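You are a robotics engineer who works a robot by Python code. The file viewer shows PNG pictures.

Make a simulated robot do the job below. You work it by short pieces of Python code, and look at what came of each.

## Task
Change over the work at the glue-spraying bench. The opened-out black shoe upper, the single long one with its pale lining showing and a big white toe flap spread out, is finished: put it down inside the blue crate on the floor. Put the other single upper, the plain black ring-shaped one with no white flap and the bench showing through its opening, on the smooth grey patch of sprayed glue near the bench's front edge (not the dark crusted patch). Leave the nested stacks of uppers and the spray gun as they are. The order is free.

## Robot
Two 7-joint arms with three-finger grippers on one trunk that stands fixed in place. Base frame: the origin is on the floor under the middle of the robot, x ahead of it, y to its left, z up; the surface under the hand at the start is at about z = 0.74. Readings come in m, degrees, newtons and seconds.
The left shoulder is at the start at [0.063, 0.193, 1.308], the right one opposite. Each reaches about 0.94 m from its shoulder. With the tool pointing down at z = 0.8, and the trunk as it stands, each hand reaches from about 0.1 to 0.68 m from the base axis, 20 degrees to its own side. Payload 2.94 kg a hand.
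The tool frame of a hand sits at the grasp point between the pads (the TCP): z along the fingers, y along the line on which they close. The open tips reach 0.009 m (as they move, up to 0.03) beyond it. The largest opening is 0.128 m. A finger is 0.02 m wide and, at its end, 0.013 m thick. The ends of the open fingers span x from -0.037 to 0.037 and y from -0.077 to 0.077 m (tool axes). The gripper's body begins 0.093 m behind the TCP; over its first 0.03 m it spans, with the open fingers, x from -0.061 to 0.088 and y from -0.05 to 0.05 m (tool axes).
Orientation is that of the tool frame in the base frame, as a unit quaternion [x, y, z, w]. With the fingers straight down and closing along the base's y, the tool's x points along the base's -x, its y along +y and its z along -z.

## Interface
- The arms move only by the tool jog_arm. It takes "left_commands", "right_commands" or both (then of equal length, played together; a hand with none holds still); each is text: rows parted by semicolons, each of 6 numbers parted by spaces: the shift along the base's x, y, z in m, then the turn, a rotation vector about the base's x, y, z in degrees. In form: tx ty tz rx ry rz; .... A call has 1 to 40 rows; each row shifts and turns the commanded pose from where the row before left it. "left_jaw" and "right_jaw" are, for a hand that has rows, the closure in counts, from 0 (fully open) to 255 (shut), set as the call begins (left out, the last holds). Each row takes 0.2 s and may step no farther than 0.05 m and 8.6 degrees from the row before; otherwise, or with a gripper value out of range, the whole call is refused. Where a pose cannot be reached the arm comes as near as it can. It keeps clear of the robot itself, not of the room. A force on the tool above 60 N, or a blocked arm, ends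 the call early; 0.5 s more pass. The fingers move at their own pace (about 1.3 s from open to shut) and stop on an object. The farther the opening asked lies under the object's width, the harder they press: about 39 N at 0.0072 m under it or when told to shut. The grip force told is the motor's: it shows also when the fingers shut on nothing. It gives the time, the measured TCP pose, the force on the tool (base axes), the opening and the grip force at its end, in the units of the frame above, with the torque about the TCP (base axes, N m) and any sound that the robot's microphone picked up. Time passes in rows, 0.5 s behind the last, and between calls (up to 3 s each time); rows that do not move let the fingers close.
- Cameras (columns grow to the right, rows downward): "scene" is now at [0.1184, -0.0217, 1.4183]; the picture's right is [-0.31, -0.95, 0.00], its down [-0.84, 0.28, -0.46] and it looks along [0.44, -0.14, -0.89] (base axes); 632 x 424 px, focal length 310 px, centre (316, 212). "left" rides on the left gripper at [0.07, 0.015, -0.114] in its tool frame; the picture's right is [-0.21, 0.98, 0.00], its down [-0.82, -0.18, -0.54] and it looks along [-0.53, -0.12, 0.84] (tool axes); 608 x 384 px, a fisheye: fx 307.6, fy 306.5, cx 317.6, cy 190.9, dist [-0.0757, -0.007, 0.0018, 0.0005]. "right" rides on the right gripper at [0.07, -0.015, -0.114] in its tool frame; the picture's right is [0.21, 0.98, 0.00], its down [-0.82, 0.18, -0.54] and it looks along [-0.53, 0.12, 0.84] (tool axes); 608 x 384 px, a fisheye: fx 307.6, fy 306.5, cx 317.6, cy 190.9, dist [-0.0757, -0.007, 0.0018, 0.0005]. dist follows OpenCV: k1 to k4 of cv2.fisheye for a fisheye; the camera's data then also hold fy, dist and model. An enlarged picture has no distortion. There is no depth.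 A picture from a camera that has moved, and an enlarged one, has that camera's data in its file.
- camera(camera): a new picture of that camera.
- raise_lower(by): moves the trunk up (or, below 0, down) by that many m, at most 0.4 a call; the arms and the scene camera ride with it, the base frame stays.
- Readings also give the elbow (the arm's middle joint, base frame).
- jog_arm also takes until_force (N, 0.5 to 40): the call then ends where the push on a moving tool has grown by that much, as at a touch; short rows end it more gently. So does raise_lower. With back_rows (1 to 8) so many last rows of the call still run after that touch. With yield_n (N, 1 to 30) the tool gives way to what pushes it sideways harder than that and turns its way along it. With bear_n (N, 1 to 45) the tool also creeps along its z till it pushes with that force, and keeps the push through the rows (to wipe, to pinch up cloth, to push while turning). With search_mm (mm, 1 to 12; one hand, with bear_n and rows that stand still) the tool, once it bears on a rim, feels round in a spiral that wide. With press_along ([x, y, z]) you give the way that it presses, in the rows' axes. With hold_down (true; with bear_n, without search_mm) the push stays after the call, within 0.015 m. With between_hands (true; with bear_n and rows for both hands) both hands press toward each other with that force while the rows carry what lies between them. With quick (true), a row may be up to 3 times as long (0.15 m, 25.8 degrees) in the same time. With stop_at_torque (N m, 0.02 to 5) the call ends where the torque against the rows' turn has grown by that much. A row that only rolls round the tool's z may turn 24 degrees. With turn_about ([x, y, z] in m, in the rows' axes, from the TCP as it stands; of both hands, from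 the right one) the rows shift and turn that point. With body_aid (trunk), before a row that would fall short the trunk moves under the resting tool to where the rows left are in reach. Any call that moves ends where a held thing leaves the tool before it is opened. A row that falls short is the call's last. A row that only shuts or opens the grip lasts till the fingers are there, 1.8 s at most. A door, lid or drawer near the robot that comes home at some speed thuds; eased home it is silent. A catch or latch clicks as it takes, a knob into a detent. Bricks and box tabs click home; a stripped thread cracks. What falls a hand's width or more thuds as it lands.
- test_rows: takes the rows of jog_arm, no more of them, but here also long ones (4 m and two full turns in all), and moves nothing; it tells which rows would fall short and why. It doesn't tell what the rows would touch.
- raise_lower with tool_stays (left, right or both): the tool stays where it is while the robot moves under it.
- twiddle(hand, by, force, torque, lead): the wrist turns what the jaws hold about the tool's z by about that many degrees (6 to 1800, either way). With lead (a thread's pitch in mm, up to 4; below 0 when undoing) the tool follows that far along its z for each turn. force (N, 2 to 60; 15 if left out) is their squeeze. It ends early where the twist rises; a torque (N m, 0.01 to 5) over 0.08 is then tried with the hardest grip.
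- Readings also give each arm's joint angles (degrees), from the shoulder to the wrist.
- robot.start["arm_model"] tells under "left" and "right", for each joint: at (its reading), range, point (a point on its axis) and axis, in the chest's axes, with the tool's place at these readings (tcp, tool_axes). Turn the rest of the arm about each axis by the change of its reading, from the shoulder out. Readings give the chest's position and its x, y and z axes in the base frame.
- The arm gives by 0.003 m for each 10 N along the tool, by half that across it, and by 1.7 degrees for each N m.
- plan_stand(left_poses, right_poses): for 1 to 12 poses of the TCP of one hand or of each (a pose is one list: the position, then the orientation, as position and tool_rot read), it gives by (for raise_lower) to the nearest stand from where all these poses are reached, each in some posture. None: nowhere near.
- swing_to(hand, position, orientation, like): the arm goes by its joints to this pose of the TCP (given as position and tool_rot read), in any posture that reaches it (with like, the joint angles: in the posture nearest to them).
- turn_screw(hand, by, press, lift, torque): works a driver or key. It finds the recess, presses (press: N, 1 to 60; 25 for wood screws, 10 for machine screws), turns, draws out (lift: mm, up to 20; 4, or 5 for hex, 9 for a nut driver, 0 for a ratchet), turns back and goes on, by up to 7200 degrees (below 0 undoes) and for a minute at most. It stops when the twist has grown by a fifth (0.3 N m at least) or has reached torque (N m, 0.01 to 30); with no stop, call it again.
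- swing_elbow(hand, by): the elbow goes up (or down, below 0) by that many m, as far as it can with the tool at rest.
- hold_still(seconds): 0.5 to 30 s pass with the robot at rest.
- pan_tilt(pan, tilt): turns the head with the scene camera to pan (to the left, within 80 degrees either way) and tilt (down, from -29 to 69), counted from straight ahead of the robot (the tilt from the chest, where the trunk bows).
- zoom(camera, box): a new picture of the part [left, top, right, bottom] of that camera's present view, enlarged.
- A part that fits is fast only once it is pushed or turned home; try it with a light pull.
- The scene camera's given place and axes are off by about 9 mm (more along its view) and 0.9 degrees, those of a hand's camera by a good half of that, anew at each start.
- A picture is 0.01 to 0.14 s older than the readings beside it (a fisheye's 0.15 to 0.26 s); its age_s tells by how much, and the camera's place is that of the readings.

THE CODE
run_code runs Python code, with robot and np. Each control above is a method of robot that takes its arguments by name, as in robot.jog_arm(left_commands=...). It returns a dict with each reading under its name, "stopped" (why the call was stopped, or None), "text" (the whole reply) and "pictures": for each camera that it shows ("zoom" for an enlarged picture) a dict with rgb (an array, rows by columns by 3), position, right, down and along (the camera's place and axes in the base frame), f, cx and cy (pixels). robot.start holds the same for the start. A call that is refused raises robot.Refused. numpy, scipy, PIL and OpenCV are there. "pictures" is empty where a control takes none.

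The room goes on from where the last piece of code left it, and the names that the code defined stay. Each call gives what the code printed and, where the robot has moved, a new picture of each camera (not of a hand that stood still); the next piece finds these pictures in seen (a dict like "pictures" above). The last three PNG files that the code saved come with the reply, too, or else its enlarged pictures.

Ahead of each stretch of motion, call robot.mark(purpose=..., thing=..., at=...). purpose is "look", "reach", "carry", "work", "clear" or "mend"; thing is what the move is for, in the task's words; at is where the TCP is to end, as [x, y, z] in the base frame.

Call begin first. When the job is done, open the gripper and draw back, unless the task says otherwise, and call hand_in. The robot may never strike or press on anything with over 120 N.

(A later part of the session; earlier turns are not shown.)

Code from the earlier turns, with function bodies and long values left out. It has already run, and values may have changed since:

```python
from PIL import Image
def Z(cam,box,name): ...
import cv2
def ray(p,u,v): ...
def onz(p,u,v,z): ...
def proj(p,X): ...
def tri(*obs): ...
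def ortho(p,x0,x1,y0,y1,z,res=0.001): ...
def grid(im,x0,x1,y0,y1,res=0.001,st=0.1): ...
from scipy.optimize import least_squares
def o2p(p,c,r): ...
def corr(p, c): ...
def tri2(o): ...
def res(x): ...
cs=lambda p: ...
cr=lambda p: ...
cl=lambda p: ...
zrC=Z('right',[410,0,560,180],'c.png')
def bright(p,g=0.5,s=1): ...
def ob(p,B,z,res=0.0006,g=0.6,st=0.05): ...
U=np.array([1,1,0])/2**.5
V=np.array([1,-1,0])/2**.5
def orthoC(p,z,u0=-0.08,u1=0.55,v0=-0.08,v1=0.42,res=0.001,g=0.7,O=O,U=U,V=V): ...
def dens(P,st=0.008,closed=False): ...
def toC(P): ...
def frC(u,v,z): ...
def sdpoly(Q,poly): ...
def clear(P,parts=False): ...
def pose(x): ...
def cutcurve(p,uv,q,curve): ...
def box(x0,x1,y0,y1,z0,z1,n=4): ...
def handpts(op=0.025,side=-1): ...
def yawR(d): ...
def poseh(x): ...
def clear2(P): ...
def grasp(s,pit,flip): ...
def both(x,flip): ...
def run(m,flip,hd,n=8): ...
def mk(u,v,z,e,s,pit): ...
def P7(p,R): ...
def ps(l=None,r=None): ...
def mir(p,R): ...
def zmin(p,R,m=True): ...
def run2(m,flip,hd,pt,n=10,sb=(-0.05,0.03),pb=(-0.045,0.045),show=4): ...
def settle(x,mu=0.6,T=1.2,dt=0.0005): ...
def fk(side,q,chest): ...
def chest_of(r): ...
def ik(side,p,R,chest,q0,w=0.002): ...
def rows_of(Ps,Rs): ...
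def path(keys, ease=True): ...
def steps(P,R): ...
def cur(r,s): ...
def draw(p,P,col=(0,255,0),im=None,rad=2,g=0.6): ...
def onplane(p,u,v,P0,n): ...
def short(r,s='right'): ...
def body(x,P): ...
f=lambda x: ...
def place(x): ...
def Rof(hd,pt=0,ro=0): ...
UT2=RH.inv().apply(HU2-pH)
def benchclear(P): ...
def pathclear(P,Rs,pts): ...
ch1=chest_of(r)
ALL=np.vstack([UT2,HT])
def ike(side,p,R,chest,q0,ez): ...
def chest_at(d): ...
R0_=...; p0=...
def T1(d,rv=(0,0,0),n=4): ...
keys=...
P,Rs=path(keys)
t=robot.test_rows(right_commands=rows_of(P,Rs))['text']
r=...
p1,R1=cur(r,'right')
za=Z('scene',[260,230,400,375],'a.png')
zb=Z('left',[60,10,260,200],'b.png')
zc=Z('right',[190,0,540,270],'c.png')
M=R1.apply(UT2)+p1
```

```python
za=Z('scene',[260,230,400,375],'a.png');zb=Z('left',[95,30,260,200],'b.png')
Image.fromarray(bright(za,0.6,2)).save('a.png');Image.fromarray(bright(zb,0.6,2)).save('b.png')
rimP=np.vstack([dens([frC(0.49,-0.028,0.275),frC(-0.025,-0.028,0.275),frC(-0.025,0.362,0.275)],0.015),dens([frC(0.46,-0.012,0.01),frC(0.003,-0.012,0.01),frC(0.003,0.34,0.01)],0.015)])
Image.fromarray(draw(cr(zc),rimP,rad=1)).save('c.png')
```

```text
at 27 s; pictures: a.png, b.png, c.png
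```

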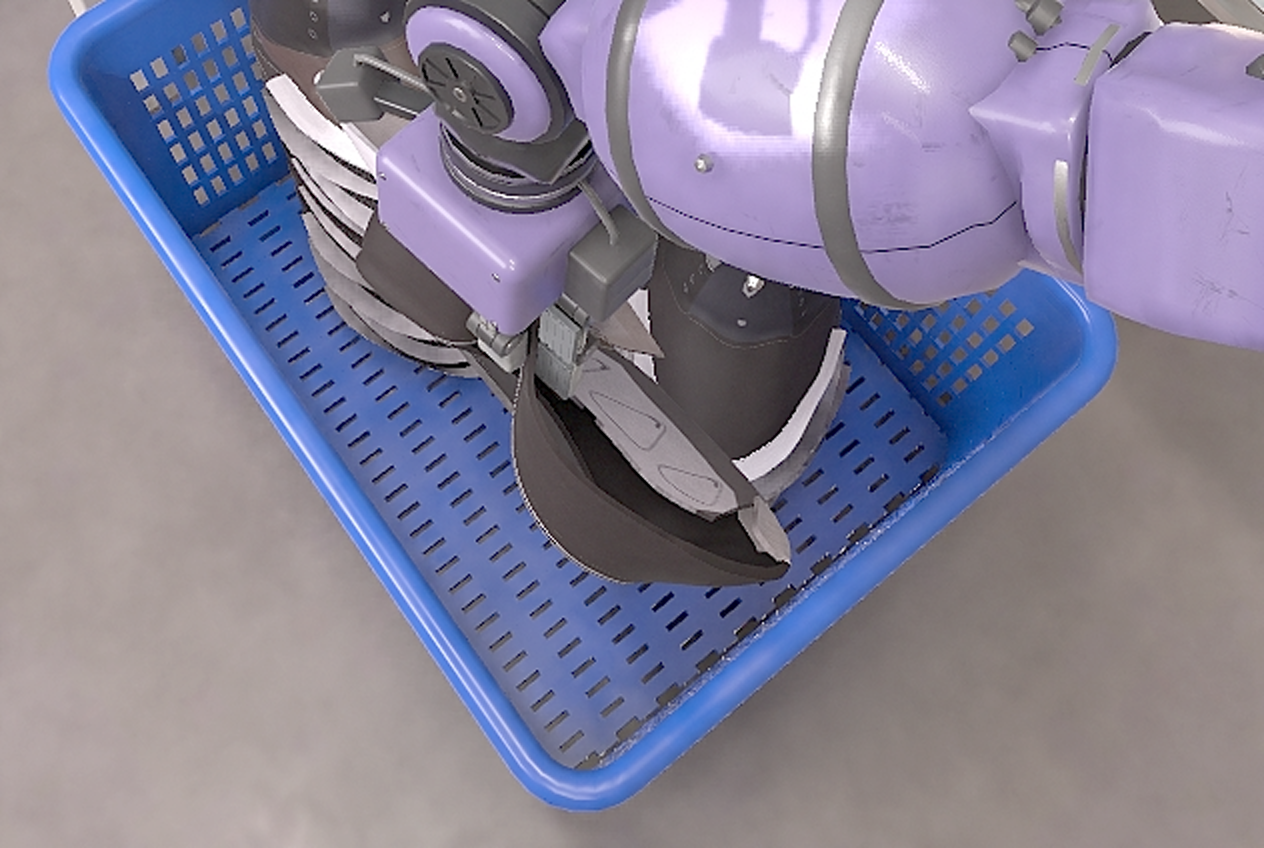

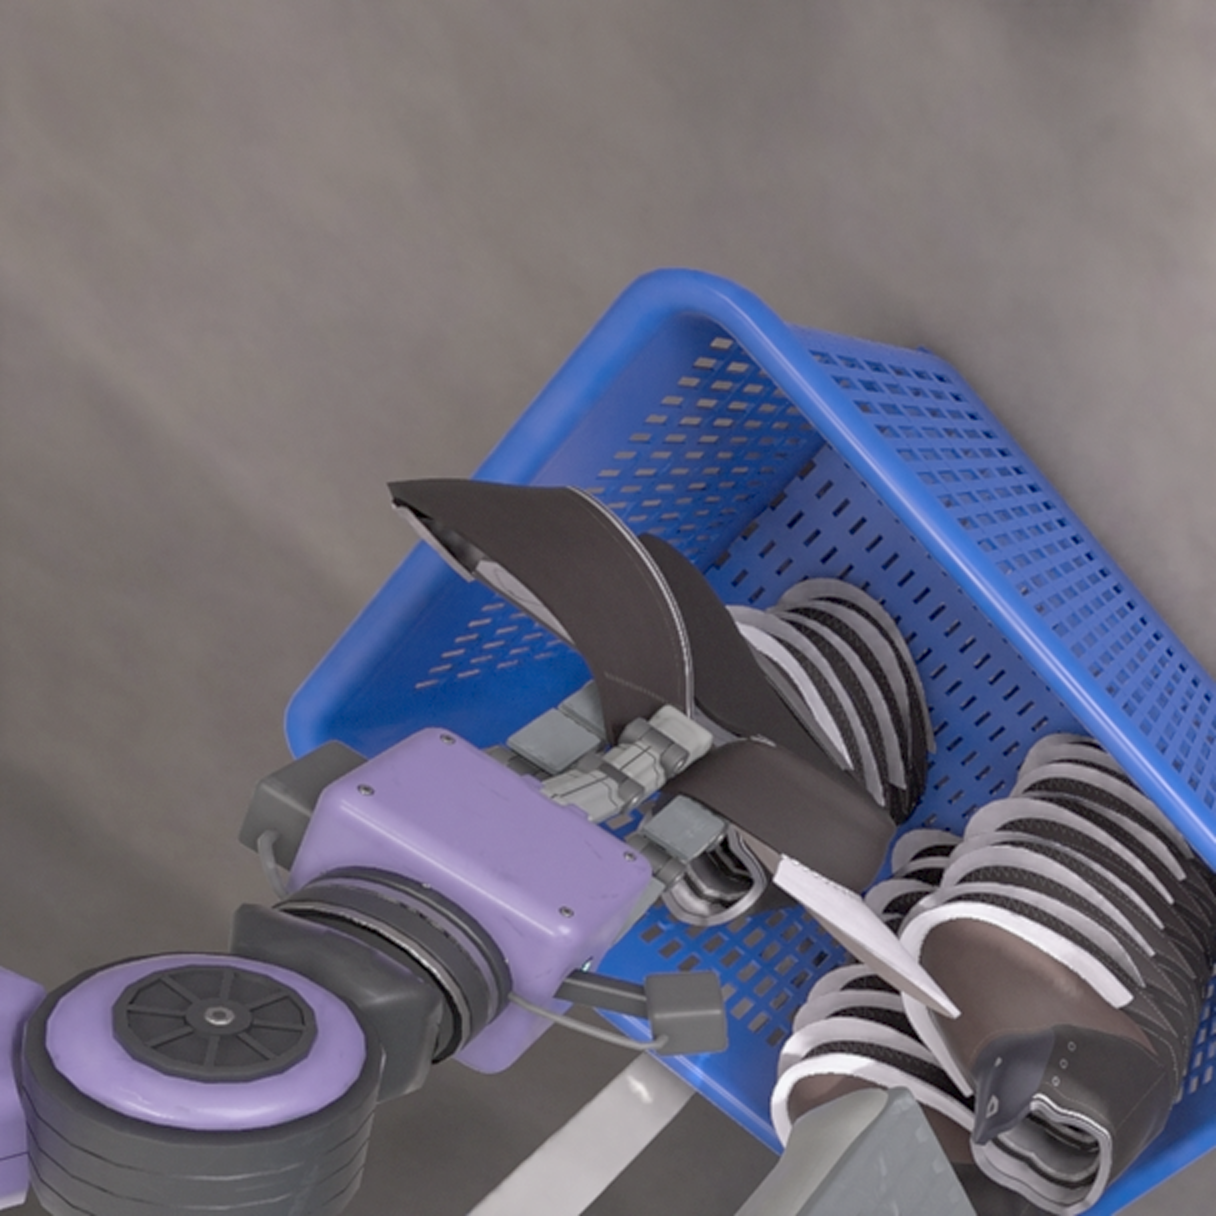

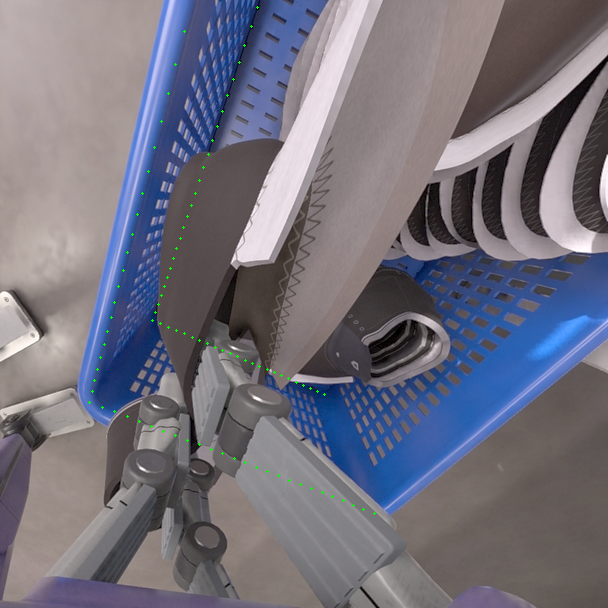

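```python
sa,lb,rc=cs(za),cl(zb),cr(zc)
def tc(*o):
    X,e=tri(*[(p,u/2,v/2) for p,u,v in o]);return toC(X)[0].round(3),e
print('heel',tc((sa,789,570),(lb,389,484)))
print('flap low tip',tc((sa,662,358),(rc,563,779)))
print('flap root',tc((lb,782,856),(rc,473,528)))
print('toe',tc((sa,318,80),(lb,958,1014)))
print('vamp bottom',tc((sa,360,270),(lb,890,820),(rc,390,305)))
print('collar',tc((sa,620,580),(lb,570,487)))
print('stack2 rim end',tc((sa,268,82),(lb,1128,1003)))
for z in (0.44,0.47,0.5): print(toC(onz(lb,479,507,z)))
```

```text
heel (array([-0.021,  0.098,  0.398]), [0.0019, 0.0019])
flap low tip (array([0.107, 0.133, 0.344]), [0.0028, 0.0028])
flap root (array([0.193, 0.049, 0.477]), [0.0014, 0.0014])
toe (array([0.298, 0.055, 0.464]), [0.0021, 0.0021])
vamp bottom (array([0.214, 0.02 , 0.432]), [0.0021, 0.0012, 0.0013])
collar (array([0.026, 0.034, 0.394]), [0.0003, 0.0003])
stack2 rim end (array([0.379, 0.058, 0.329]), [0.0021, 0.0021])
[[0.3041 0.0734 0.44  ]]
[[0.2992 0.0528 0.47  ]]
[[0.2944 0.0321 0.5   ]]
at 27 s; pictures: none, as the robot has not moved
```

```python
qn=np.array(r['right_joint angles'])
for hd,ro,z in ((60,14,0.42),(57,14,0.42),(55,14,0.42),(57,10,0.43),(54,10,0.42),(52,14,0.41)):
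    pE=frC(0.16,0.036,z);RE=Rof(hd,-15,ro)
    P,Rs=path([(0,p1,R1),(3,frC(0.157,0.038,0.46),Rof((hd+60)/2,-15,ro*0.8)),(6,pE,RE)])
    print(hd,ro,z,robot.test_rows(right_commands=rows_of(P,Rs))['text'][:150])
    q=qn
    for d in (0,0.1,0.2,0.28):
        ch=chest_at(0.12+d);q,e=ik('right',pE-[0,0,d],RE,ch,q);print('    ',d,q.round(0),round(e,3),toC(fk('right',q,ch)[2][3])[0].round(3))
zk=Z('left',[60,10,260,200],'b.png');k=cl(zk)
ft=onz(k,1008/2,668/2,0.01);print('toe of left foot',ft,onz(k,848/2,645/2,0.01))
ey=np.array([0,1.,0])
print('knee L',onplane(k,897/2,518/2,np.array([0,ft[1]+0.045,0]),ey),'knee R',onplane(k,568/2,460/2,np.array([0,-ft[1]+0.045,0]),ey),'ankle',onplane(k,1015/2,495/2,np.array([0,ft[1]+0.03,0]),ey))
print('start knee',onplane(cr(zrC),295,87,np.array([0,-ft[1]-0.045,0]),ey))
```

```text
60 14 0.42 right hand would fall short: row 2, 3, 4, 5, 6 (row 2: joint 7 at its end (1 is at the shoulder); short by 0.01 m and 1.0 degrees; the last pose is in
     0 [  83.    8. -113.   44.   90.  -39. -170.] 0.022 [-0.059  0.117  0.93 ]
     0.1 [  89.   11. -113.   47.   90.  -39. -170.] 0.016 [-0.04   0.14   0.827]
     0.2 [  95.   13. -114.   49.   90.  -39. -170.] 0.01 [-0.021  0.163  0.724]
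     0.28 [ 100.   15. -114.   50.   90.  -39. -170.] 0.006 [-0.007  0.18   0.641]
57 14 0.42 right hand would fall short: row 2, 3, 4, 5, 6 (row 2: joint 7 at its end (1 is at the shoulder); short by 0.008 m and 1.0 degrees; the last pose is i
     0 [  82.    9. -111.   43.   90.  -39. -170.] 0.021 [-0.062  0.116  0.926]
     0.1 [  88.   11. -111.   46.   90.  -40. -170.] 0.014 [-0.044  0.14   0.823]
     0.2 [  94.   14. -111.   48.   90.  -40. -170.] 0.008 [-0.026  0.163  0.72 ]
     0.28 [  99.   16. -112.   49.   90.  -40. -170.] 0.004 [-0.012  0.18   0.637]
55 14 0.42 right hand would fall short: row 2, 3, 4, 5, 6 (row 2: joint 7 at its end (1 is at the shoulder); short by 0.007 m and 1.0 degrees; the last pose is i
     0 [  82.    9. -109.   42.   90.  -40. -170.] 0.02 [-0.065  0.115  0.924]
     0.1 [  87.   11. -109.   45.   90.  -40. -170.] 0.013 [-0.047  0.139  0.82 ]
     0.2 [  93.   14. -109.   47.   90.  -40. -170.] 0.007 [-0.029  0.162  0.717]
     0.28 [  98.   16. -110.   49.   90.  -40. -170.] 0.003 [-0.016  0.18   0.634]
57 10 0.43 right hand would fall short: row 3, 4, 5 (row 3: joint 7 at its end (1 is at the shoulder); short by 0.014 m and 2.0 degrees; another posture of the a
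     0 [  83.    8. -111.   42.   90.  -41. -170.] 0.013 [-0.058  0.113  0.929]
     0.1 [  89.   11. -111.   45.   90.  -42. -170.] 0.007 [-0.039  0.137  0.826]
     0.2 [  95.   13. -111.   47.   90.  -42. -170.] 0.001 [-0.021  0.161  0.723]
     0.28 [ 100.   16. -112.   52.   86.  -41. -165.] 0.0 [-0.008  0.184  0.642]
54 10 0.42 right hand would fall short: row 3, 4, 5, 6 (row 3: joint 7 at its end (1 is at the shoulder); short by 0.012 m and 1.0 degrees; the last pose is in r
     0 [  81.    7. -109.   39.   90.  -41. -170.] 0.014 [-0.062  0.104  0.92 ]
     0.1 [  87.    9. -109.   41.   90.  -41. -170.] 0.007 [-0.044  0.128  0.817]
     0.2 [  93.   12. -109.   44.   90.  -41. -170.] 0.001 [-0.026  0.152  0.714]
     0.28 [  98.   15. -110.   49.   86.  -40. -165.] 0.0 [-0.013  0.176  0.634]
52 14 0.41 right hand would fall short: row 2, 3, 4, 5, 6 (row 2: joint 7 at its end (1 is at the shoulder); short by 0.005 m and 1.0 degrees; the last pose is i
     0 [  80.    8. -107.   39.   90.  -39. -170.] 0.02 [-0.069  0.107  0.915]
     0.1 [  86.   10. -107.   42.   90.  -40. -170.] 0.014 [-0.051  0.131  0.812]
     0.2 [  91.   13. -108.   44.   90.  -40. -170.] 0.008 [-0.034  0.154  0.708]
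     0.28 [  96.   15. -108.   46.   90.  -40. -170.] 0.003 [-0.021  0.172  0.626]
toe of left foot [0.1049 0.1063 0.01  ] [ 0.1109 -0.1012  0.01  ]
knee L [0.1027 0.1513 0.4503] knee R [ 0.1048 -0.0613  0.4453] ankle [-0.0321  0.1363  0.0719]
start knee [ 0.0713 -0.1513  0.4988]
at 27 s; pictures: scene, b.png
```

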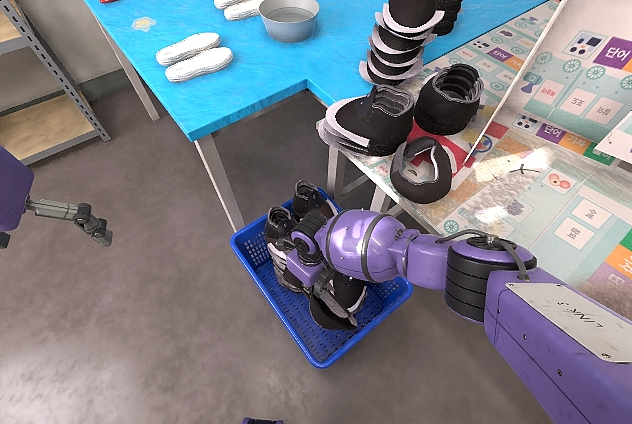

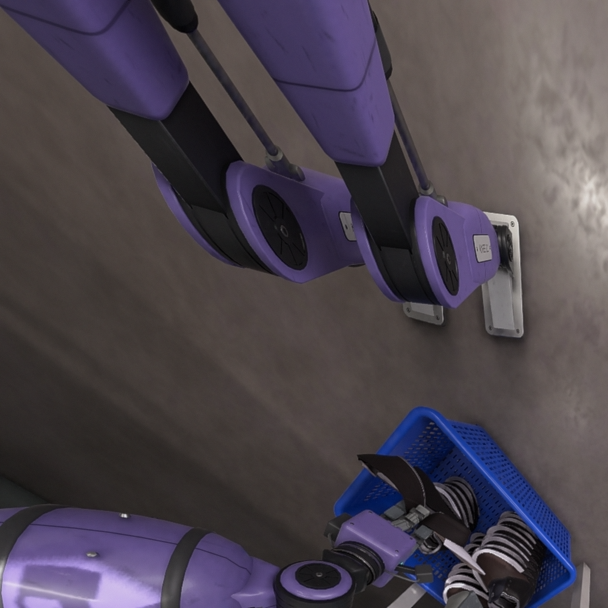

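```python
# measured hanging shape in the tool frame
mp=np.array([frC(*p) for p in [(-0.021,0.098,0.398),(0.026,0.034,0.394),(0.09,0.02,0.43),(0.214,0.02,0.432),(0.298,0.055,0.464),(0.30,0.072,0.435),(0.26,0.10,0.39),(0.19,0.122,0.358),(0.107,0.133,0.344),(0.02,0.125,0.36)]])
UT3=R1.inv().apply(dens(mp,closed=True)-p1);HT=handpts(0.025)
for hd,pt,ro in ((60,-15,5),(56,-15,5),(56,-22,5),(60,-22,0),(56,-15,0),(52,-15,3),(15,-15,5)):
    u,v=(0.16,0.038) if hd>40 else (0.155,0.08)
    RE=Rof(hd,pt,ro);pF=frC(u,v,0.15)
    print(hd,pt,ro,'upper',clear2(RE.apply(UT3)+pF).min(0).round(3),'hand',clear2(RE.apply(HT)+pF).min(0).round(3))
    for z in (0.48,0.46,0.44,0.42):
        P,Rs=path([(0,p1,R1),(7,frC(u,v,z),RE)])
        t=robot.test_rows(right_commands=rows_of(P,Rs))['text'][:5]
        q,e=ik('right',frC(u,v,z),RE,ch1,qn);ch=chest_at(0.32);q2,e2=ik('right',frC(u,v,z-0.2),RE,ch,q)
        print('    ',z,t,q.round(0),round(e,3),toC(fk('right',q2,ch)[2][3])[0].round(3))
```

```text
60 -15 5 upper [ 0.023  0.012 -0.01   0.026  0.122] hand [0.018 0.123 0.049 0.061 0.129]
     0.48 every [  88.   11. -110.   50.   90.  -47. -170.] 0.0 [-0.014  0.2    0.757]
     0.46 right [  86.    9. -111.   46.   90.  -45. -170.] 0.003 [-0.012  0.185  0.747]
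     0.44 right [  85.    7. -113.   42.   90.  -42. -170.] 0.007 [-0.012  0.167  0.735]
     0.42 right [  83.    5. -115.   38.   90.  -40. -170.] 0.011 [-0.015  0.145  0.72 ]
56 -15 5 upper [ 0.02   0.009 -0.015  0.03   0.117] hand [0.021 0.125 0.047 0.062 0.126]
     0.48 every [  76.   13.  -83.   50.   65.  -59. -170.] 0.0 [-0.082  0.188  0.695]
     0.46 every [  85.    9. -108.   44.   90.  -46. -170.] 0.001 [-0.019  0.188  0.742]
     0.44 right [  83.    7. -110.   40.   90.  -44. -170.] 0.005 [-0.018  0.17   0.731]
     0.42 right [  82.    5. -112.   36.   90.  -41. -170.] 0.009 [-0.019  0.148  0.718]
56 -22 5 upper [ 0.019  0.018 -0.018  0.036  0.117] hand [0.024 0.111 0.055 0.061 0.131]
     0.48 every [  72.   17.  -78.   58.   58.  -55. -168.] 0.0 [-0.119  0.195  0.679]
     0.46 every [  74.   15.  -84.   52.   63.  -50. -170.] 0.0 [-0.103  0.192  0.685]
     0.44 every [  83.   10. -111.   45.   90.  -36. -170.] 0.0 [-0.032  0.192  0.733]
     0.42 right [  82.    8. -113.   41.   90.  -34. -170.] 0.004 [-0.029  0.174  0.724]
60 -22 0 upper [ 0.024  0.022 -0.02   0.024  0.111] hand [0.014 0.107 0.067 0.062 0.144]
     0.48 every [  72.   17.  -81.   61.   52.  -56. -164.] 0.0 [-0.116  0.192  0.679]
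     0.46 every [  72.   15.  -81.   55.   53.  -53. -167.] 0.0 [-0.112  0.181  0.674]
     0.44 every [  71.   12.  -82.   48.   54.  -50. -170.] 0.0 [-0.106  0.168  0.67 ]
     0.42 every [  77.    8. -100.   40.   72.  -40. -170.] 0.0 [-0.062  0.17   0.697]
56 -15 0 upper [ 0.024  0.01  -0.024  0.021  0.108] hand [0.014 0.124 0.056 0.066 0.139]
     0.48 every [  74.   13.  -81.   53.   56.  -62. -163.] 0.0 [-0.089  0.179  0.685]
     0.46 every [  74.   10.  -81.   46.   57.  -59. -166.] 0.0 [-0.085  0.165  0.68 ]
     0.44 every [  74.    6.  -84.   38.   60.  -55. -170.] 0.0 [-0.075  0.154  0.68 ]
     0.42 every [  81.    1. -113.   30.   90.  -43. -170.] 0.003 [-0.012  0.144  0.722]
52 -15 3 upper [ 0.019  0.007 -0.024  0.029  0.106] hand [0.022 0.126 0.045 0.065 0.128]
     0.48 every [  74.   13.  -79.   52.   59.  -61. -164.] 0.0 [-0.093  0.181  0.684]
     0.46 every [  73.   10.  -79.   45.   60.  -59. -168.] 0.0 [-0.089  0.168  0.679]
     0.44 every [  77.    6.  -93.   36.   74.  -51. -170.] 0.0 [-0.056  0.167  0.699]
     0.42 right [  80.    3. -109.   31.   90.  -43. -170.] 0.004 [-0.021  0.15   0.717]
15 -15 5 upper [ 0.008  0.02   0.013 -0.016  0.011] hand [0.043 0.096 0.019 0.029 0.073]
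     0.48 every [  70.   18.  -71.   55.   57.  -59. -135.] 0.0 [-0.135  0.198  0.675]
     0.46 every [  70.   15.  -71.   48.   58.  -56. -138.] 0.0 [-0.128  0.188  0.672]
     0.44 every [  70.   12.  -72.   40.   60.  -53. -143.] 0.0 [-0.12   0.176  0.668]
     0.42 every [  70.    7.  -72.   29.   64.  -49. -149.] 0.0 [-0.109  0.162  0.666]
at 27 s; pictures: scene
```

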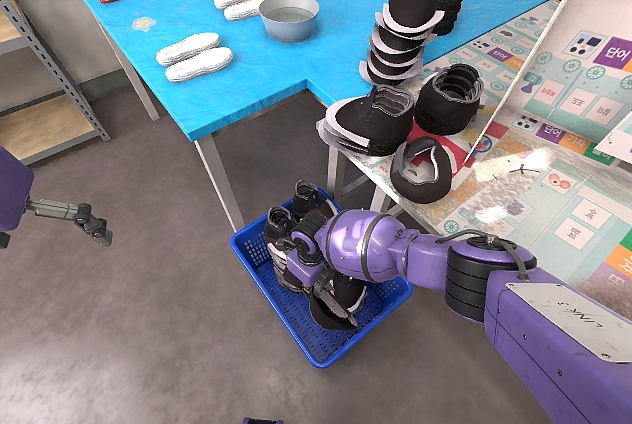

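```python
sil=dens(np.array([(1060,-180),(1005,0),(960,130),(900,280),(830,410),(760,520),(640,690),(563,779)])/2,1)
tip=frC(0.107,0.133,0.344);root=frC(0.193,0.049,0.477);E=[]
for (d1,d2),g in zip(((0.043,0.150),(0.099,0.121),(0.167,0.107),(0.215,0.113)),((0.15,0.13,0.35),(0.2,0.12,0.37),(0.26,0.1,0.40),(0.29,0.07,0.44))):
    f=lambda X:[np.linalg.norm(X-tip)-d1,np.linalg.norm(X-root)-d2,np.linalg.norm(sil-proj(rc,X),axis=1).min()/rc['f']*0.2]
    s=least_squares(f,frC(*g),diff_step=1e-3);E.append(toC(s.x)[0]);print(E[-1].round(3),np.round(s.fun,3))
mp=np.array([frC(*p) for p in [(-0.021,0.098,0.398),(0.026,0.034,0.394),(0.09,0.02,0.43),(0.214,0.02,0.432),(0.298,0.055,0.464)]+E[2::-1]+[(0.107,0.133,0.344),(0.02,0.125,0.36)]])
UT3=R1.inv().apply(dens(mp,closed=True)-p1)
for hd,pt,ro,u,v in ((60,-18,0,.152,.036),(63,-18,0,.15,.036),(60,-18,3,.152,.034),(62,-22,2,.147,.034),(64,-22,0,.145,.036),(60,-22,4,.147,.032)):
    RE=Rof(hd,pt,ro);pF=frC(u,v,0.15)
    print(hd,pt,ro,'upper',clear2(RE.apply(UT3)+pF).min(0).round(3),'hand',clear2(RE.apply(HT)+pF).min(0).round(3))
    for z in (0.46,0.44):
        P,Rs=path([(0,p1,R1),(5,frC(u,v,z),RE)])
        t=robot.test_rows(right_commands=rows_of(P,Rs))['text'][:5]
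        q,e=ik('right',frC(u,v,z),RE,ch1,qn);ch=chest_at(0.32);q2,e2=ik('right',frC(u,v,z-0.2),RE,ch,q)
        print('    ',z,t,q.round(0),round(e,3),toC(fk('right',q2,ch)[2][3])[0].round(3))
```

```text
[0.146 0.133 0.362] [-0. -0.  0.]
[0.197 0.126 0.384] [-0. -0.  0.]
[0.256 0.109 0.415] [ 0. -0.  0.]
[0.291 0.085 0.436] [-0.004 -0.001  0.001]
60 -18 0 upper [ 0.024  0.008 -0.014  0.021  0.111] hand [0.01  0.108 0.07  0.064 0.147]
     0.46 every [  72.   13.  -82.   53.   54.  -57. -167.] 0.0 [-0.102  0.176  0.677]
     0.44 every [  72.   10.  -83.   46.   56.  -53. -170.] 0.0 [-0.095  0.164  0.674]
63 -18 0 upper [ 0.023  0.009 -0.01   0.018  0.115] hand [0.008 0.104 0.072 0.062 0.15 ]
     0.46 every [  73.   13.  -83.   53.   54.  -57. -169.] 0.0 [-0.102  0.178  0.678]
     0.44 every [  76.   11.  -92.   46.   63.  -50. -170.] 0.0 [-0.077  0.176  0.69 ]
60 -18 3 upper [ 0.02   0.008 -0.009  0.028  0.118] hand [0.012 0.109 0.067 0.064 0.141]
     0.46 every [  75.   13.  -87.   51.   63.  -54. -170.] 0.0 [-0.089  0.186  0.689]
     0.44 every [  84.    8. -114.   44.   90.  -40. -170.] 0.0 [-0.018  0.18   0.738]
62 -22 2 upper [ 0.02   0.01  -0.006  0.028  0.12 ] hand [0.012 0.094 0.078 0.061 0.149]
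     0.46 every [  71.   16.  -81.   57.   55.  -53. -170.] 0.0 [-0.121  0.187  0.674]
     0.44 every [  74.   14.  -91.   51.   63.  -46. -170.] 0.0 [-0.095  0.187  0.687]
64 -22 0 upper [ 0.021  0.01  -0.006  0.021  0.117] hand [0.01  0.09  0.081 0.06  0.154]
     0.46 every [  71.   17.  -82.   59.   52.  -53. -169.] 0.0 [-0.122  0.188  0.674]
     0.44 every [  72.   14.  -86.   52.   56.  -49. -170.] 0.0 [-0.109  0.181  0.676]
60 -22 4 upper [ 0.016  0.008 -0.004  0.035  0.123] hand [0.014 0.096 0.074 0.063 0.145]
     0.46 every [  72.   17.  -84.   56.   59.  -51. -170.] 0.0 [-0.114  0.193  0.68 ]
     0.44 every [  77.   14.  -97.   50.   72.  -43. -170.] 0.0 [-0.079  0.194  0.7  ]
at 27 s; pictures: scene
```

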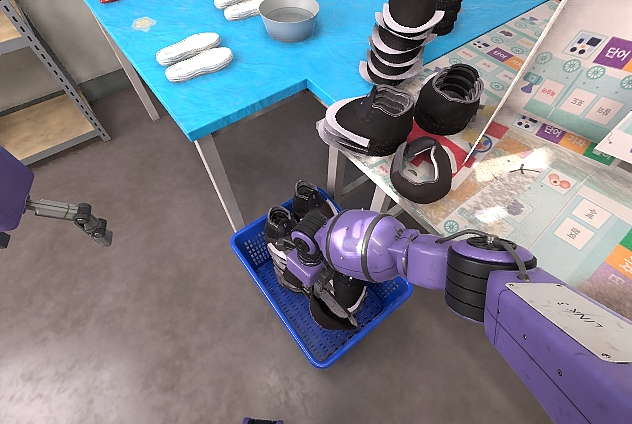

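```python
robot.mark(purpose='carry',thing='the opened-out finished shoe upper',at=[float(v) for v in frC(0.142,0.035,0.13)])
RE=Rof(62,-20,1.5)
P,Rs=path([(0,p1,R1),(4,frC(0.142,0.035,0.44),RE)])
t=robot.test_rows(right_commands=rows_of(P,Rs))['text'];print(t)
if t.startswith('every'):
    r=robot.jog_arm(right_commands=rows_of(P,Rs),right_jaw=255);short(r);print(toC(np.array(r['right_elbow'])))
    r=robot.raise_lower(by=-0.11);print(r['text']);print(toC(np.array(r['right_elbow'])),toC(np.array(r['right_position'])))
    for dz in (0.02,0.03,0.04,0.05): print(dz,T1((0,0,-dz)))
    za=Z('scene',[230,180,420,360],'a.png');zc=Z('right',[190,0,540,270],'c.png')
```

```text
every row is in reach
stopped: None | pos [0.4548, 0.0691, 0.4403] F [-0.8, -0.3, -1.6] M [-0.02, -0.02, 0.0] open 0.0 grip 23.8 q [70.0, 13.4, -81.4, 50.9, 54.7, -52.5, -172.4] elbow [0.3321, -0.1755, 0.8852]
[[-0.1191  0.122   0.8852]]
clock: 29.9
left_position: [0.3185, 0.3801, 0.79]
left_tool_rot: [-0.176, 0.984, 0.002, 0.002]
left_contact_force: [0.2, 0.2, -0.1]
left_moment: [-0.01, 0.01, -0.03]
left_opening: 0.1281
left_gripper_force: 0.1
left_joint angles: [45.3, 140.7, -51.3, 143.7, -81.8, 32.3, -124.6]
left_elbow: [0.1506, 0.4618, 1.3083]
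right_position: [0.457, 0.0682, 0.3299]
right_tool_rot: [0.887, 0.461, 0.0, -0.039]
right_contact_force: [0.1, 0.1, -1.0]
right_moment: [0.0, 0.03, -0.03]
right_opening: 0.0
right_gripper_force: 23.2
right_joint angles: [70.9, 15.4, -74.5, 54.5, 46.9, -55.9, -172.1]
right_elbow: [0.3294, -0.1866, 0.7659]
trunk travel left (down, up): [-0.274, 0.273]
chest position: [0.0775, 0.0008, 1.0738]
chest axes: [[0.8111, -0.0002, -0.5849], [0.0, 1.0, -0.0003], [0.5849, 0.0003, 0.8111]]
head pan, tilt: [8.0, 57.9]
[[-0.1288  0.128   0.7659]] [[0.1416 0.038  0.3299]]
0.02 every row is in reach
0.03 every row is in reach
0.04 every row is in reach
0.05 right hand would fall short: row 4 (row 4: joint 7 at its end (1 is at the shoulder); short by 0.006 m and 0.0 degrees; another posture of t
at 30 s; pictures: scene, right, left, a.png, c.png
```

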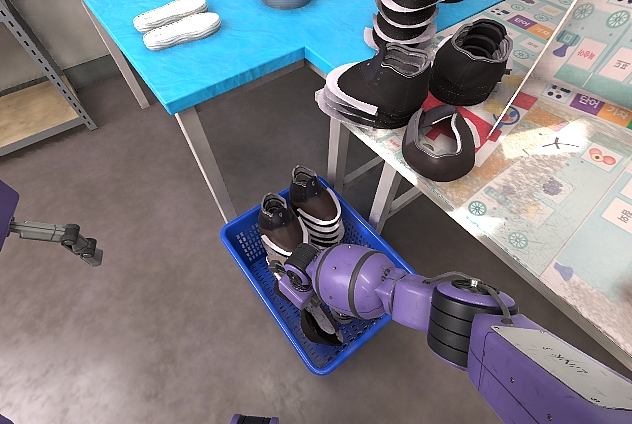

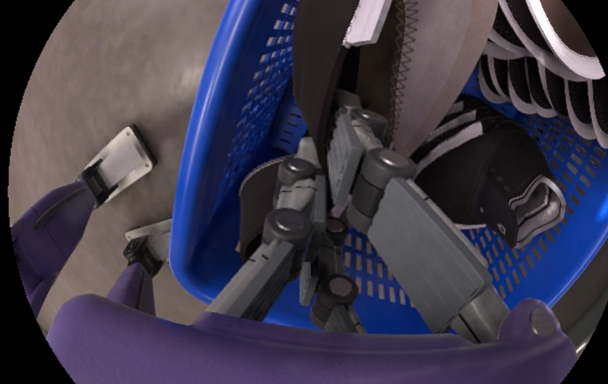

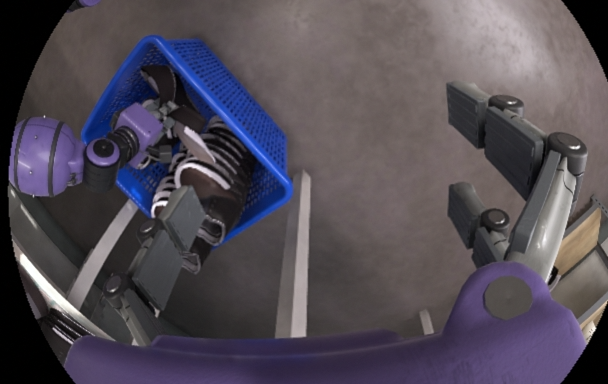

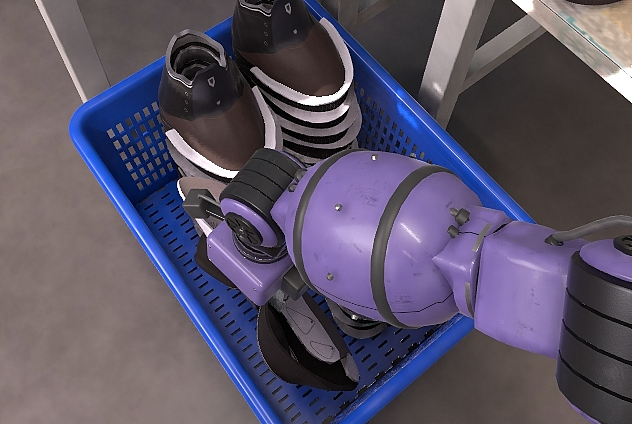

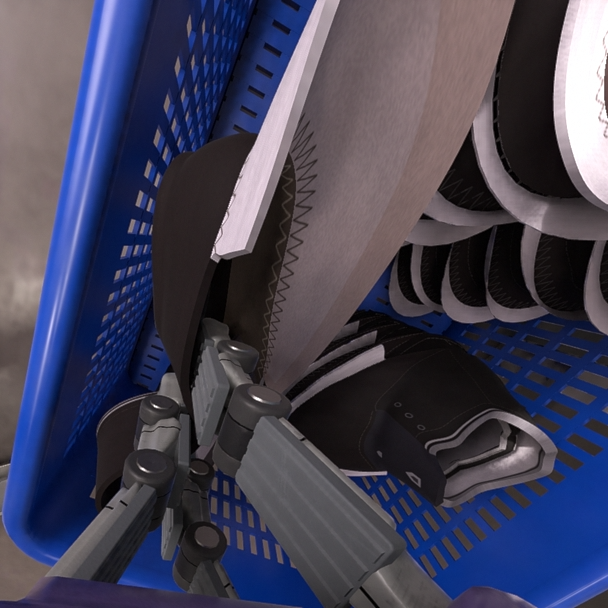

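```python
r=robot.raise_lower(by=-0.17,until_force=5);print(r['text']);print(toC(np.array(r['right_elbow'])),toC(np.array(r['right_position'])))
for dz in (0.02,0.04,0.06): print(dz,T1((0,0,-dz)))
za=Z('scene',[220,190,420,380],'a.png');zc=Z('right',[190,0,540,270],'c.png');zb=Z('left',[90,50,290,240],'b.png')
Image.fromarray(bright(za,0.6,2)).save('a.png');Image.fromarray(bright(zb,0.6)).save('b.png');Image.fromarray(bright(zc,0.6)).save('c.png')
```

```text
clock: 41.4
left_position: [0.3229, 0.3821, 0.5796]
left_tool_rot: [-0.175, 0.982, 0.014, -0.068]
left_contact_force: [-0.4, -1.0, -0.4]
left_moment: [0.0, 0.02, -0.01]
left_opening: 0.1281
left_gripper_force: 0.1
left_joint angles: [35.1, 146.4, -46.5, 143.7, -77.3, 22.8, -127.5]
left_elbow: [0.2656, 0.4259, 1.1398]
right_position: [0.4558, 0.0699, 0.1596]
right_tool_rot: [0.886, 0.462, 0.0, -0.038]
right_contact_force: [-0.5, -0.5, 0.2]
right_moment: [0.01, -0.02, 0.0]
right_opening: 0.0
right_gripper_force: 24.0
right_joint angles: [75.6, 21.9, -74.8, 67.6, 40.4, -60.1, -163.4]
right_elbow: [0.3611, -0.2177, 0.5701]
trunk travel left (down, up): [-0.104, 0.443]
chest position: [0.1284, -0.0003, 0.8943]
chest axes: [[0.7077, 0.0, -0.7065], [0.0, 1.0, -0.0001], [0.7065, 0.0001, 0.7077]]
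head pan, tilt: [8.0, 57.9]
[[-0.1284  0.1724  0.5701]] [[0.1419 0.036  0.1596]]
0.02 every row is in reach
0.04 every row is in reach
0.06 every row is in reach
at 41 s; pictures: scene, right, left, a.png, b.png, c.png
```

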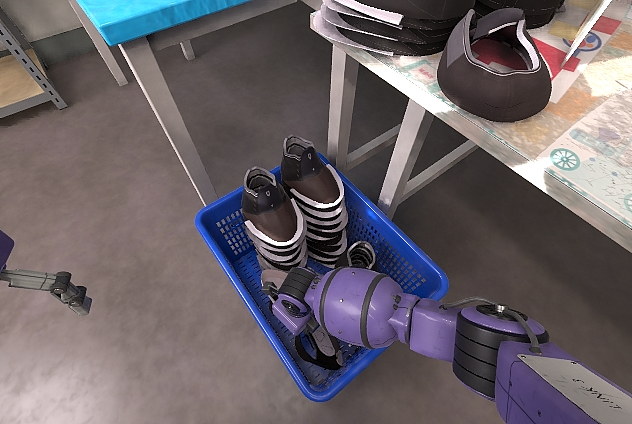

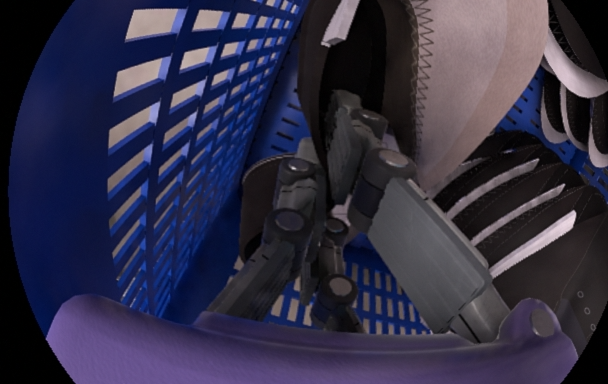

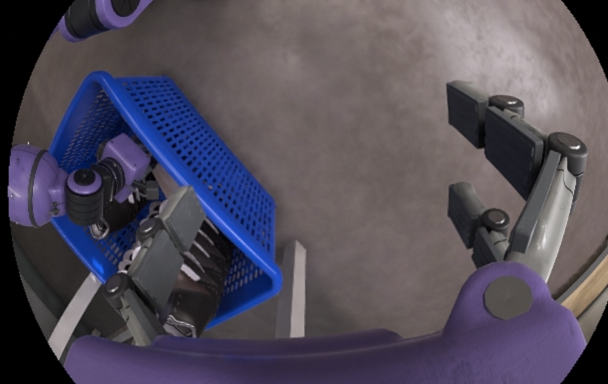

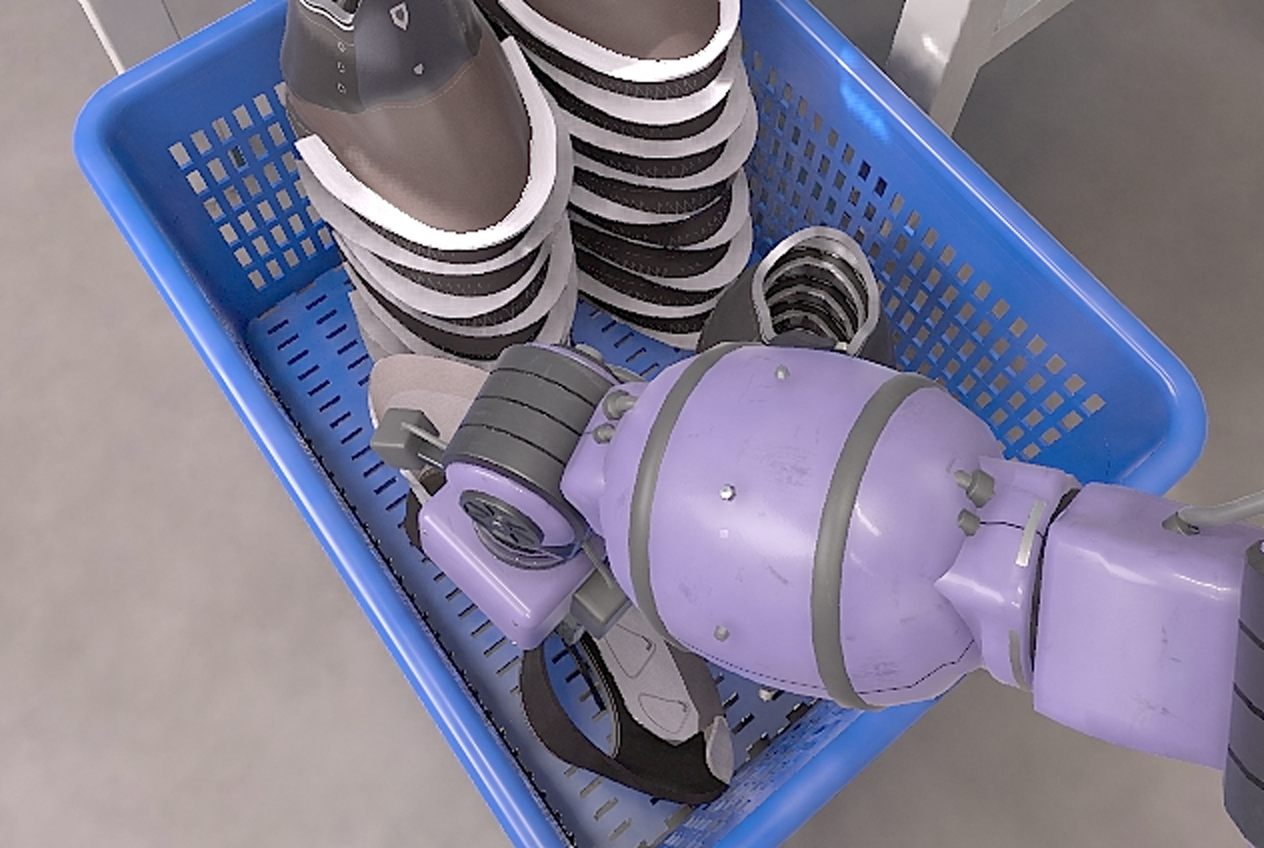

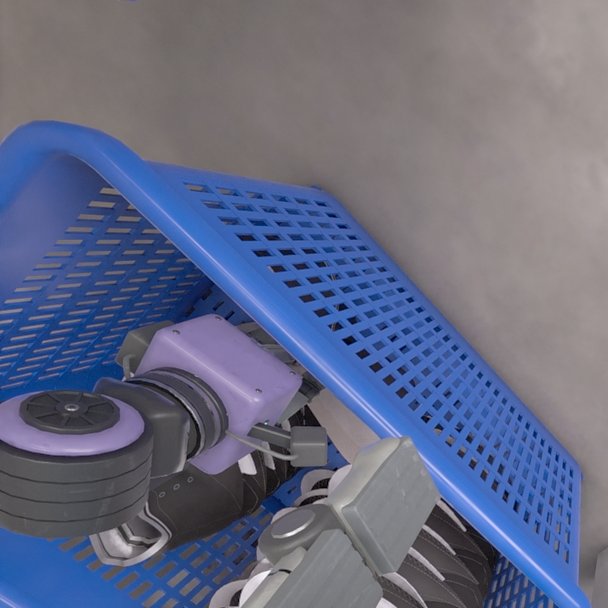

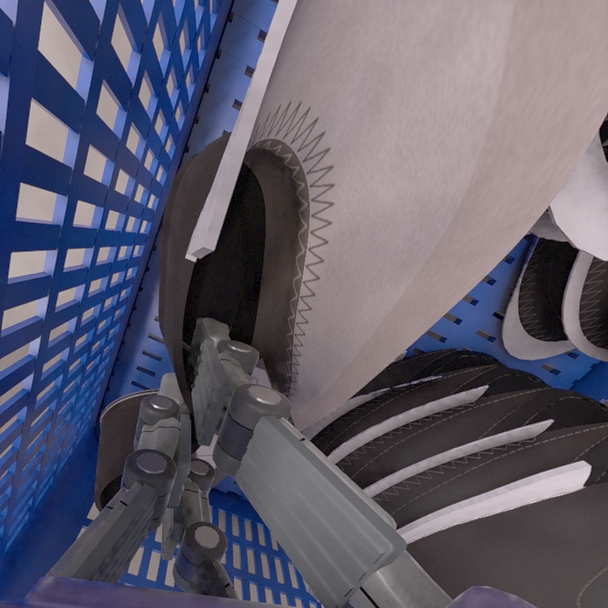

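```python
p2,R2=cur(r,'right');rc=cr(zc);sa=cs(za)
root2=R2.apply(R1.inv().apply(root-p1))+p2
for z in (0.01,0.03,0.05,0.07):
    X=onz(rc,303,432,z);print(z,toC(X)[0].round(3),np.linalg.norm(X-root2).round(3),'heel',toC(onz(sa,727/2,785/2,z))[0].round(3),np.linalg.norm(onz(sa,727/2,785/2,z)-p2).round(3))
print(np.linalg.norm(tip-root),np.linalg.norm(frC(-0.021,0.098,0.398)-p1))
print('stack2 logo',proj(sa,[0.6827,0.1633,0.3941])*2)
zsB4=Z('scene',[425,0,565,130],'a.png');Image.fromarray(bright(zsB4,0.6)).save('a.png')
```

```text
0.01 [0.102 0.168 0.01 ] 0.227 heel [-0.     0.077  0.01 ] 0.21
0.03 [0.109 0.157 0.03 ] 0.204 heel [-0.001  0.075  0.03 ] 0.197
0.05 [0.117 0.146 0.05 ] 0.181 heel [-0.001  0.072  0.05 ] 0.184
0.07 [0.125 0.134 0.07 ] 0.158 heel [-0.002  0.07   0.07 ] 0.173
0.17927911200137064 0.17930594559966037
stack2 logo [[404.6378  19.1676]]
at 41 s; pictures: a.png
```

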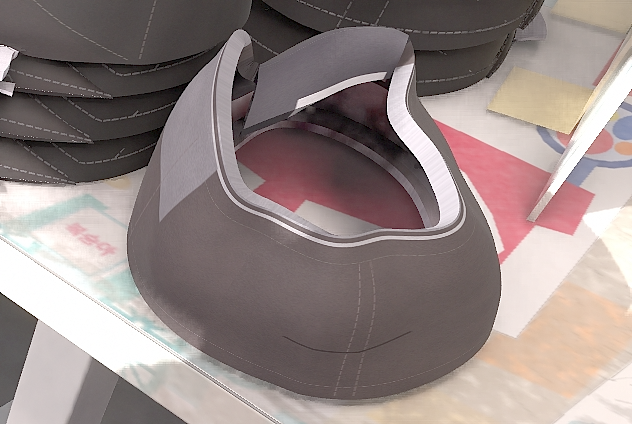

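```python
d=(-0.005*V+0.002*U+np.array([0,0,-0.05]))/5
r=robot.jog_arm(right_commands='; '.join(['%.5f %.5f %.5f 0 0 0'%tuple(d)]*5),until_force=3);short(r);print(toC(np.array(r['right_position'])))
za=Z('scene',[220,190,420,380],'a.png');zc=Z('right',[190,0,540,270],'c.png')
Image.fromarray(bright(za,0.6,2)).save('a.png');Image.fromarray(bright(zc,0.6)).save('c.png')
```

```text
stopped: None | pos [0.4538, 0.0758, 0.1117] F [0.3, 0.4, 0.6] M [0.0, 0.01, -0.02] open 0.0 grip 23.8 q [74.9, 15.1, -75.4, 52.2, 41.7, -52.3, -168.9] elbow [0.3498, -0.1768, 0.5588]
[[0.1447 0.0304 0.1117]]
at 44 s; pictures: scene, right, a.png, c.png
```

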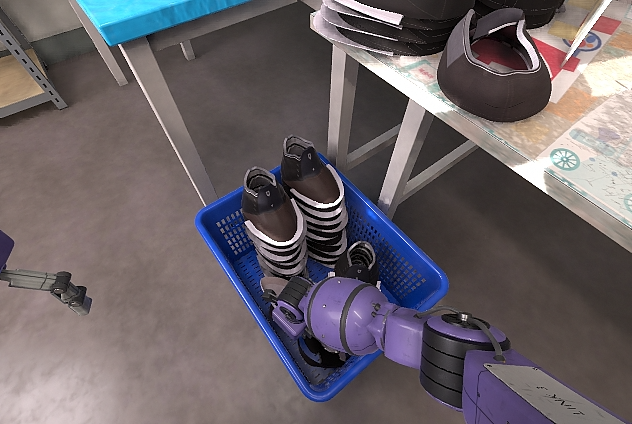

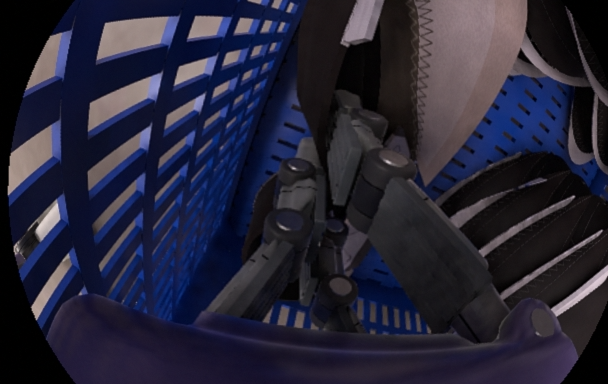

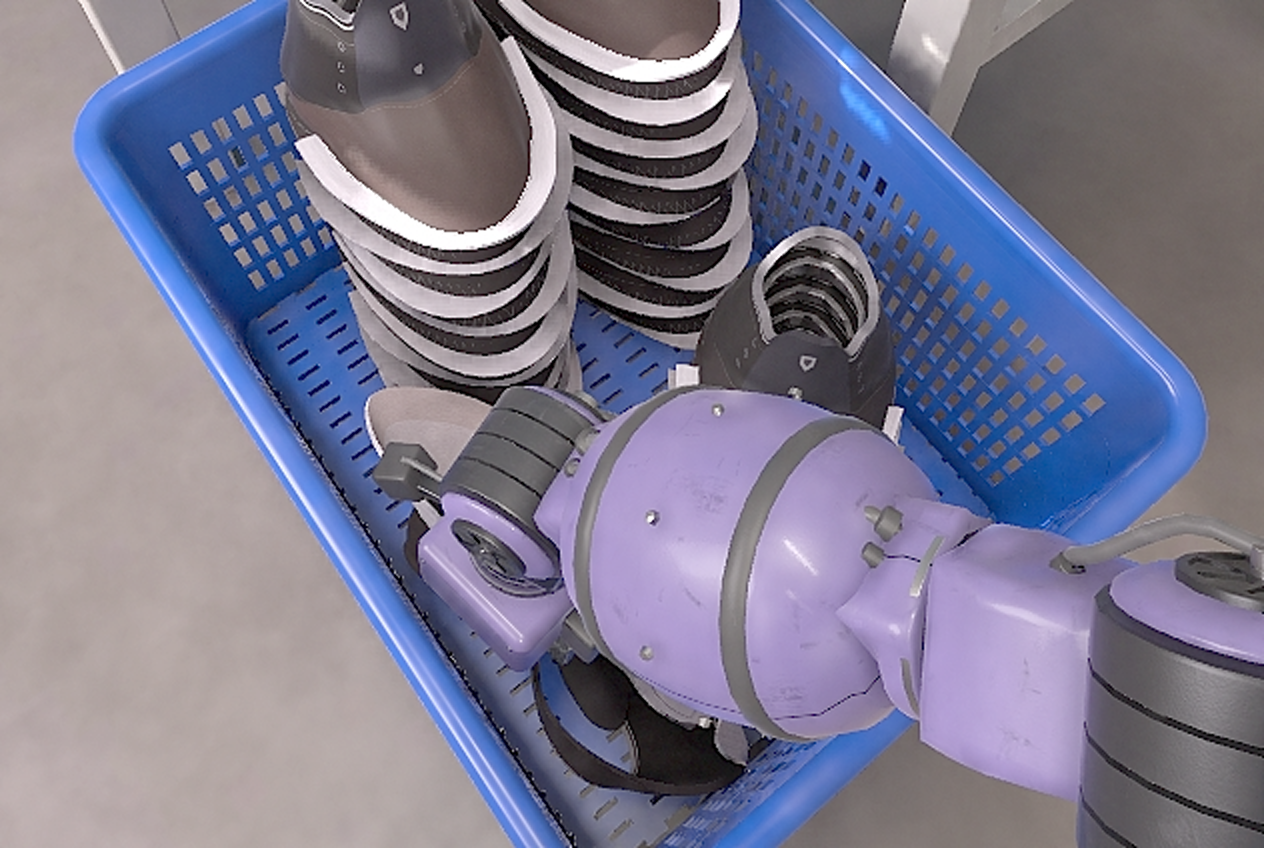

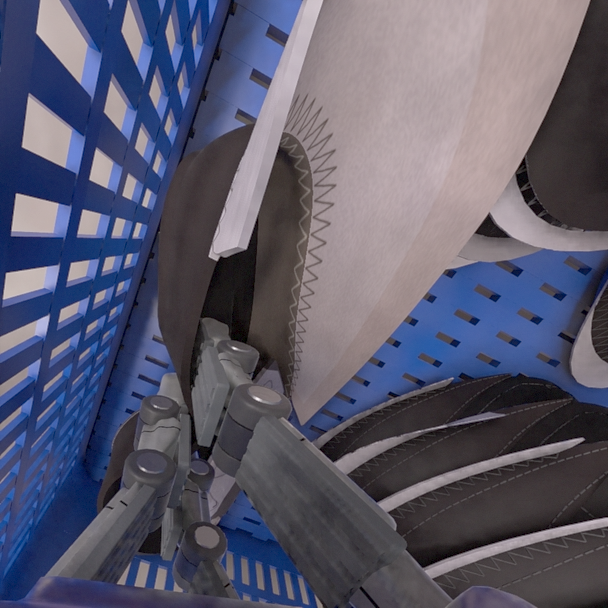

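```python
robot.mark(purpose='clear',thing='the opened-out finished shoe upper',at=[float(v) for v in frC(0.145,0.045,0.50)])
r=robot.jog_arm(right_commands='0 0 0 0 0 0',right_jaw=198);short(r)
d=(0.008*V+np.array([0,0,0.06]))/4
r=robot.jog_arm(right_commands='; '.join(['%.5f %.5f %.5f 0 0 0'%tuple(d)]*4));short(r);print(toC(np.array(r['right_elbow'])))
za=Z('scene',[220,190,420,380],'a.png');zc=Z('right',[190,0,540,270],'c.png')
Image.fromarray(bright(za,0.6,1)).save('a.png');Image.fromarray(bright(zc,0.6)).save('c.png')
```

```text
stopped: None | pos [0.4536, 0.0754, 0.1115] F [-0.3, -0.1, 0.1] M [0.0, 0.0, -0.01] open 0.0288 grip 0.0 q [74.8, 15.1, -75.4, 52.3, 41.7, -52.3, -168.9] elbow [0.3498, -0.1768, 0.5588]
stopped: None | pos [0.4598, 0.0676, 0.1717] F [0.7, -0.1, -0.5] M [0.0, -0.03, 0.03] open 0.0288 grip 0.1 q [76.1, 23.2, -74.6, 70.3, 40.7, -61.7, -162.7] elbow [0.3697, -0.2231, 0.5734]
[[-0.1261  0.1823  0.5734]]
at 46 s; pictures: scene, right, a.png, c.png
```

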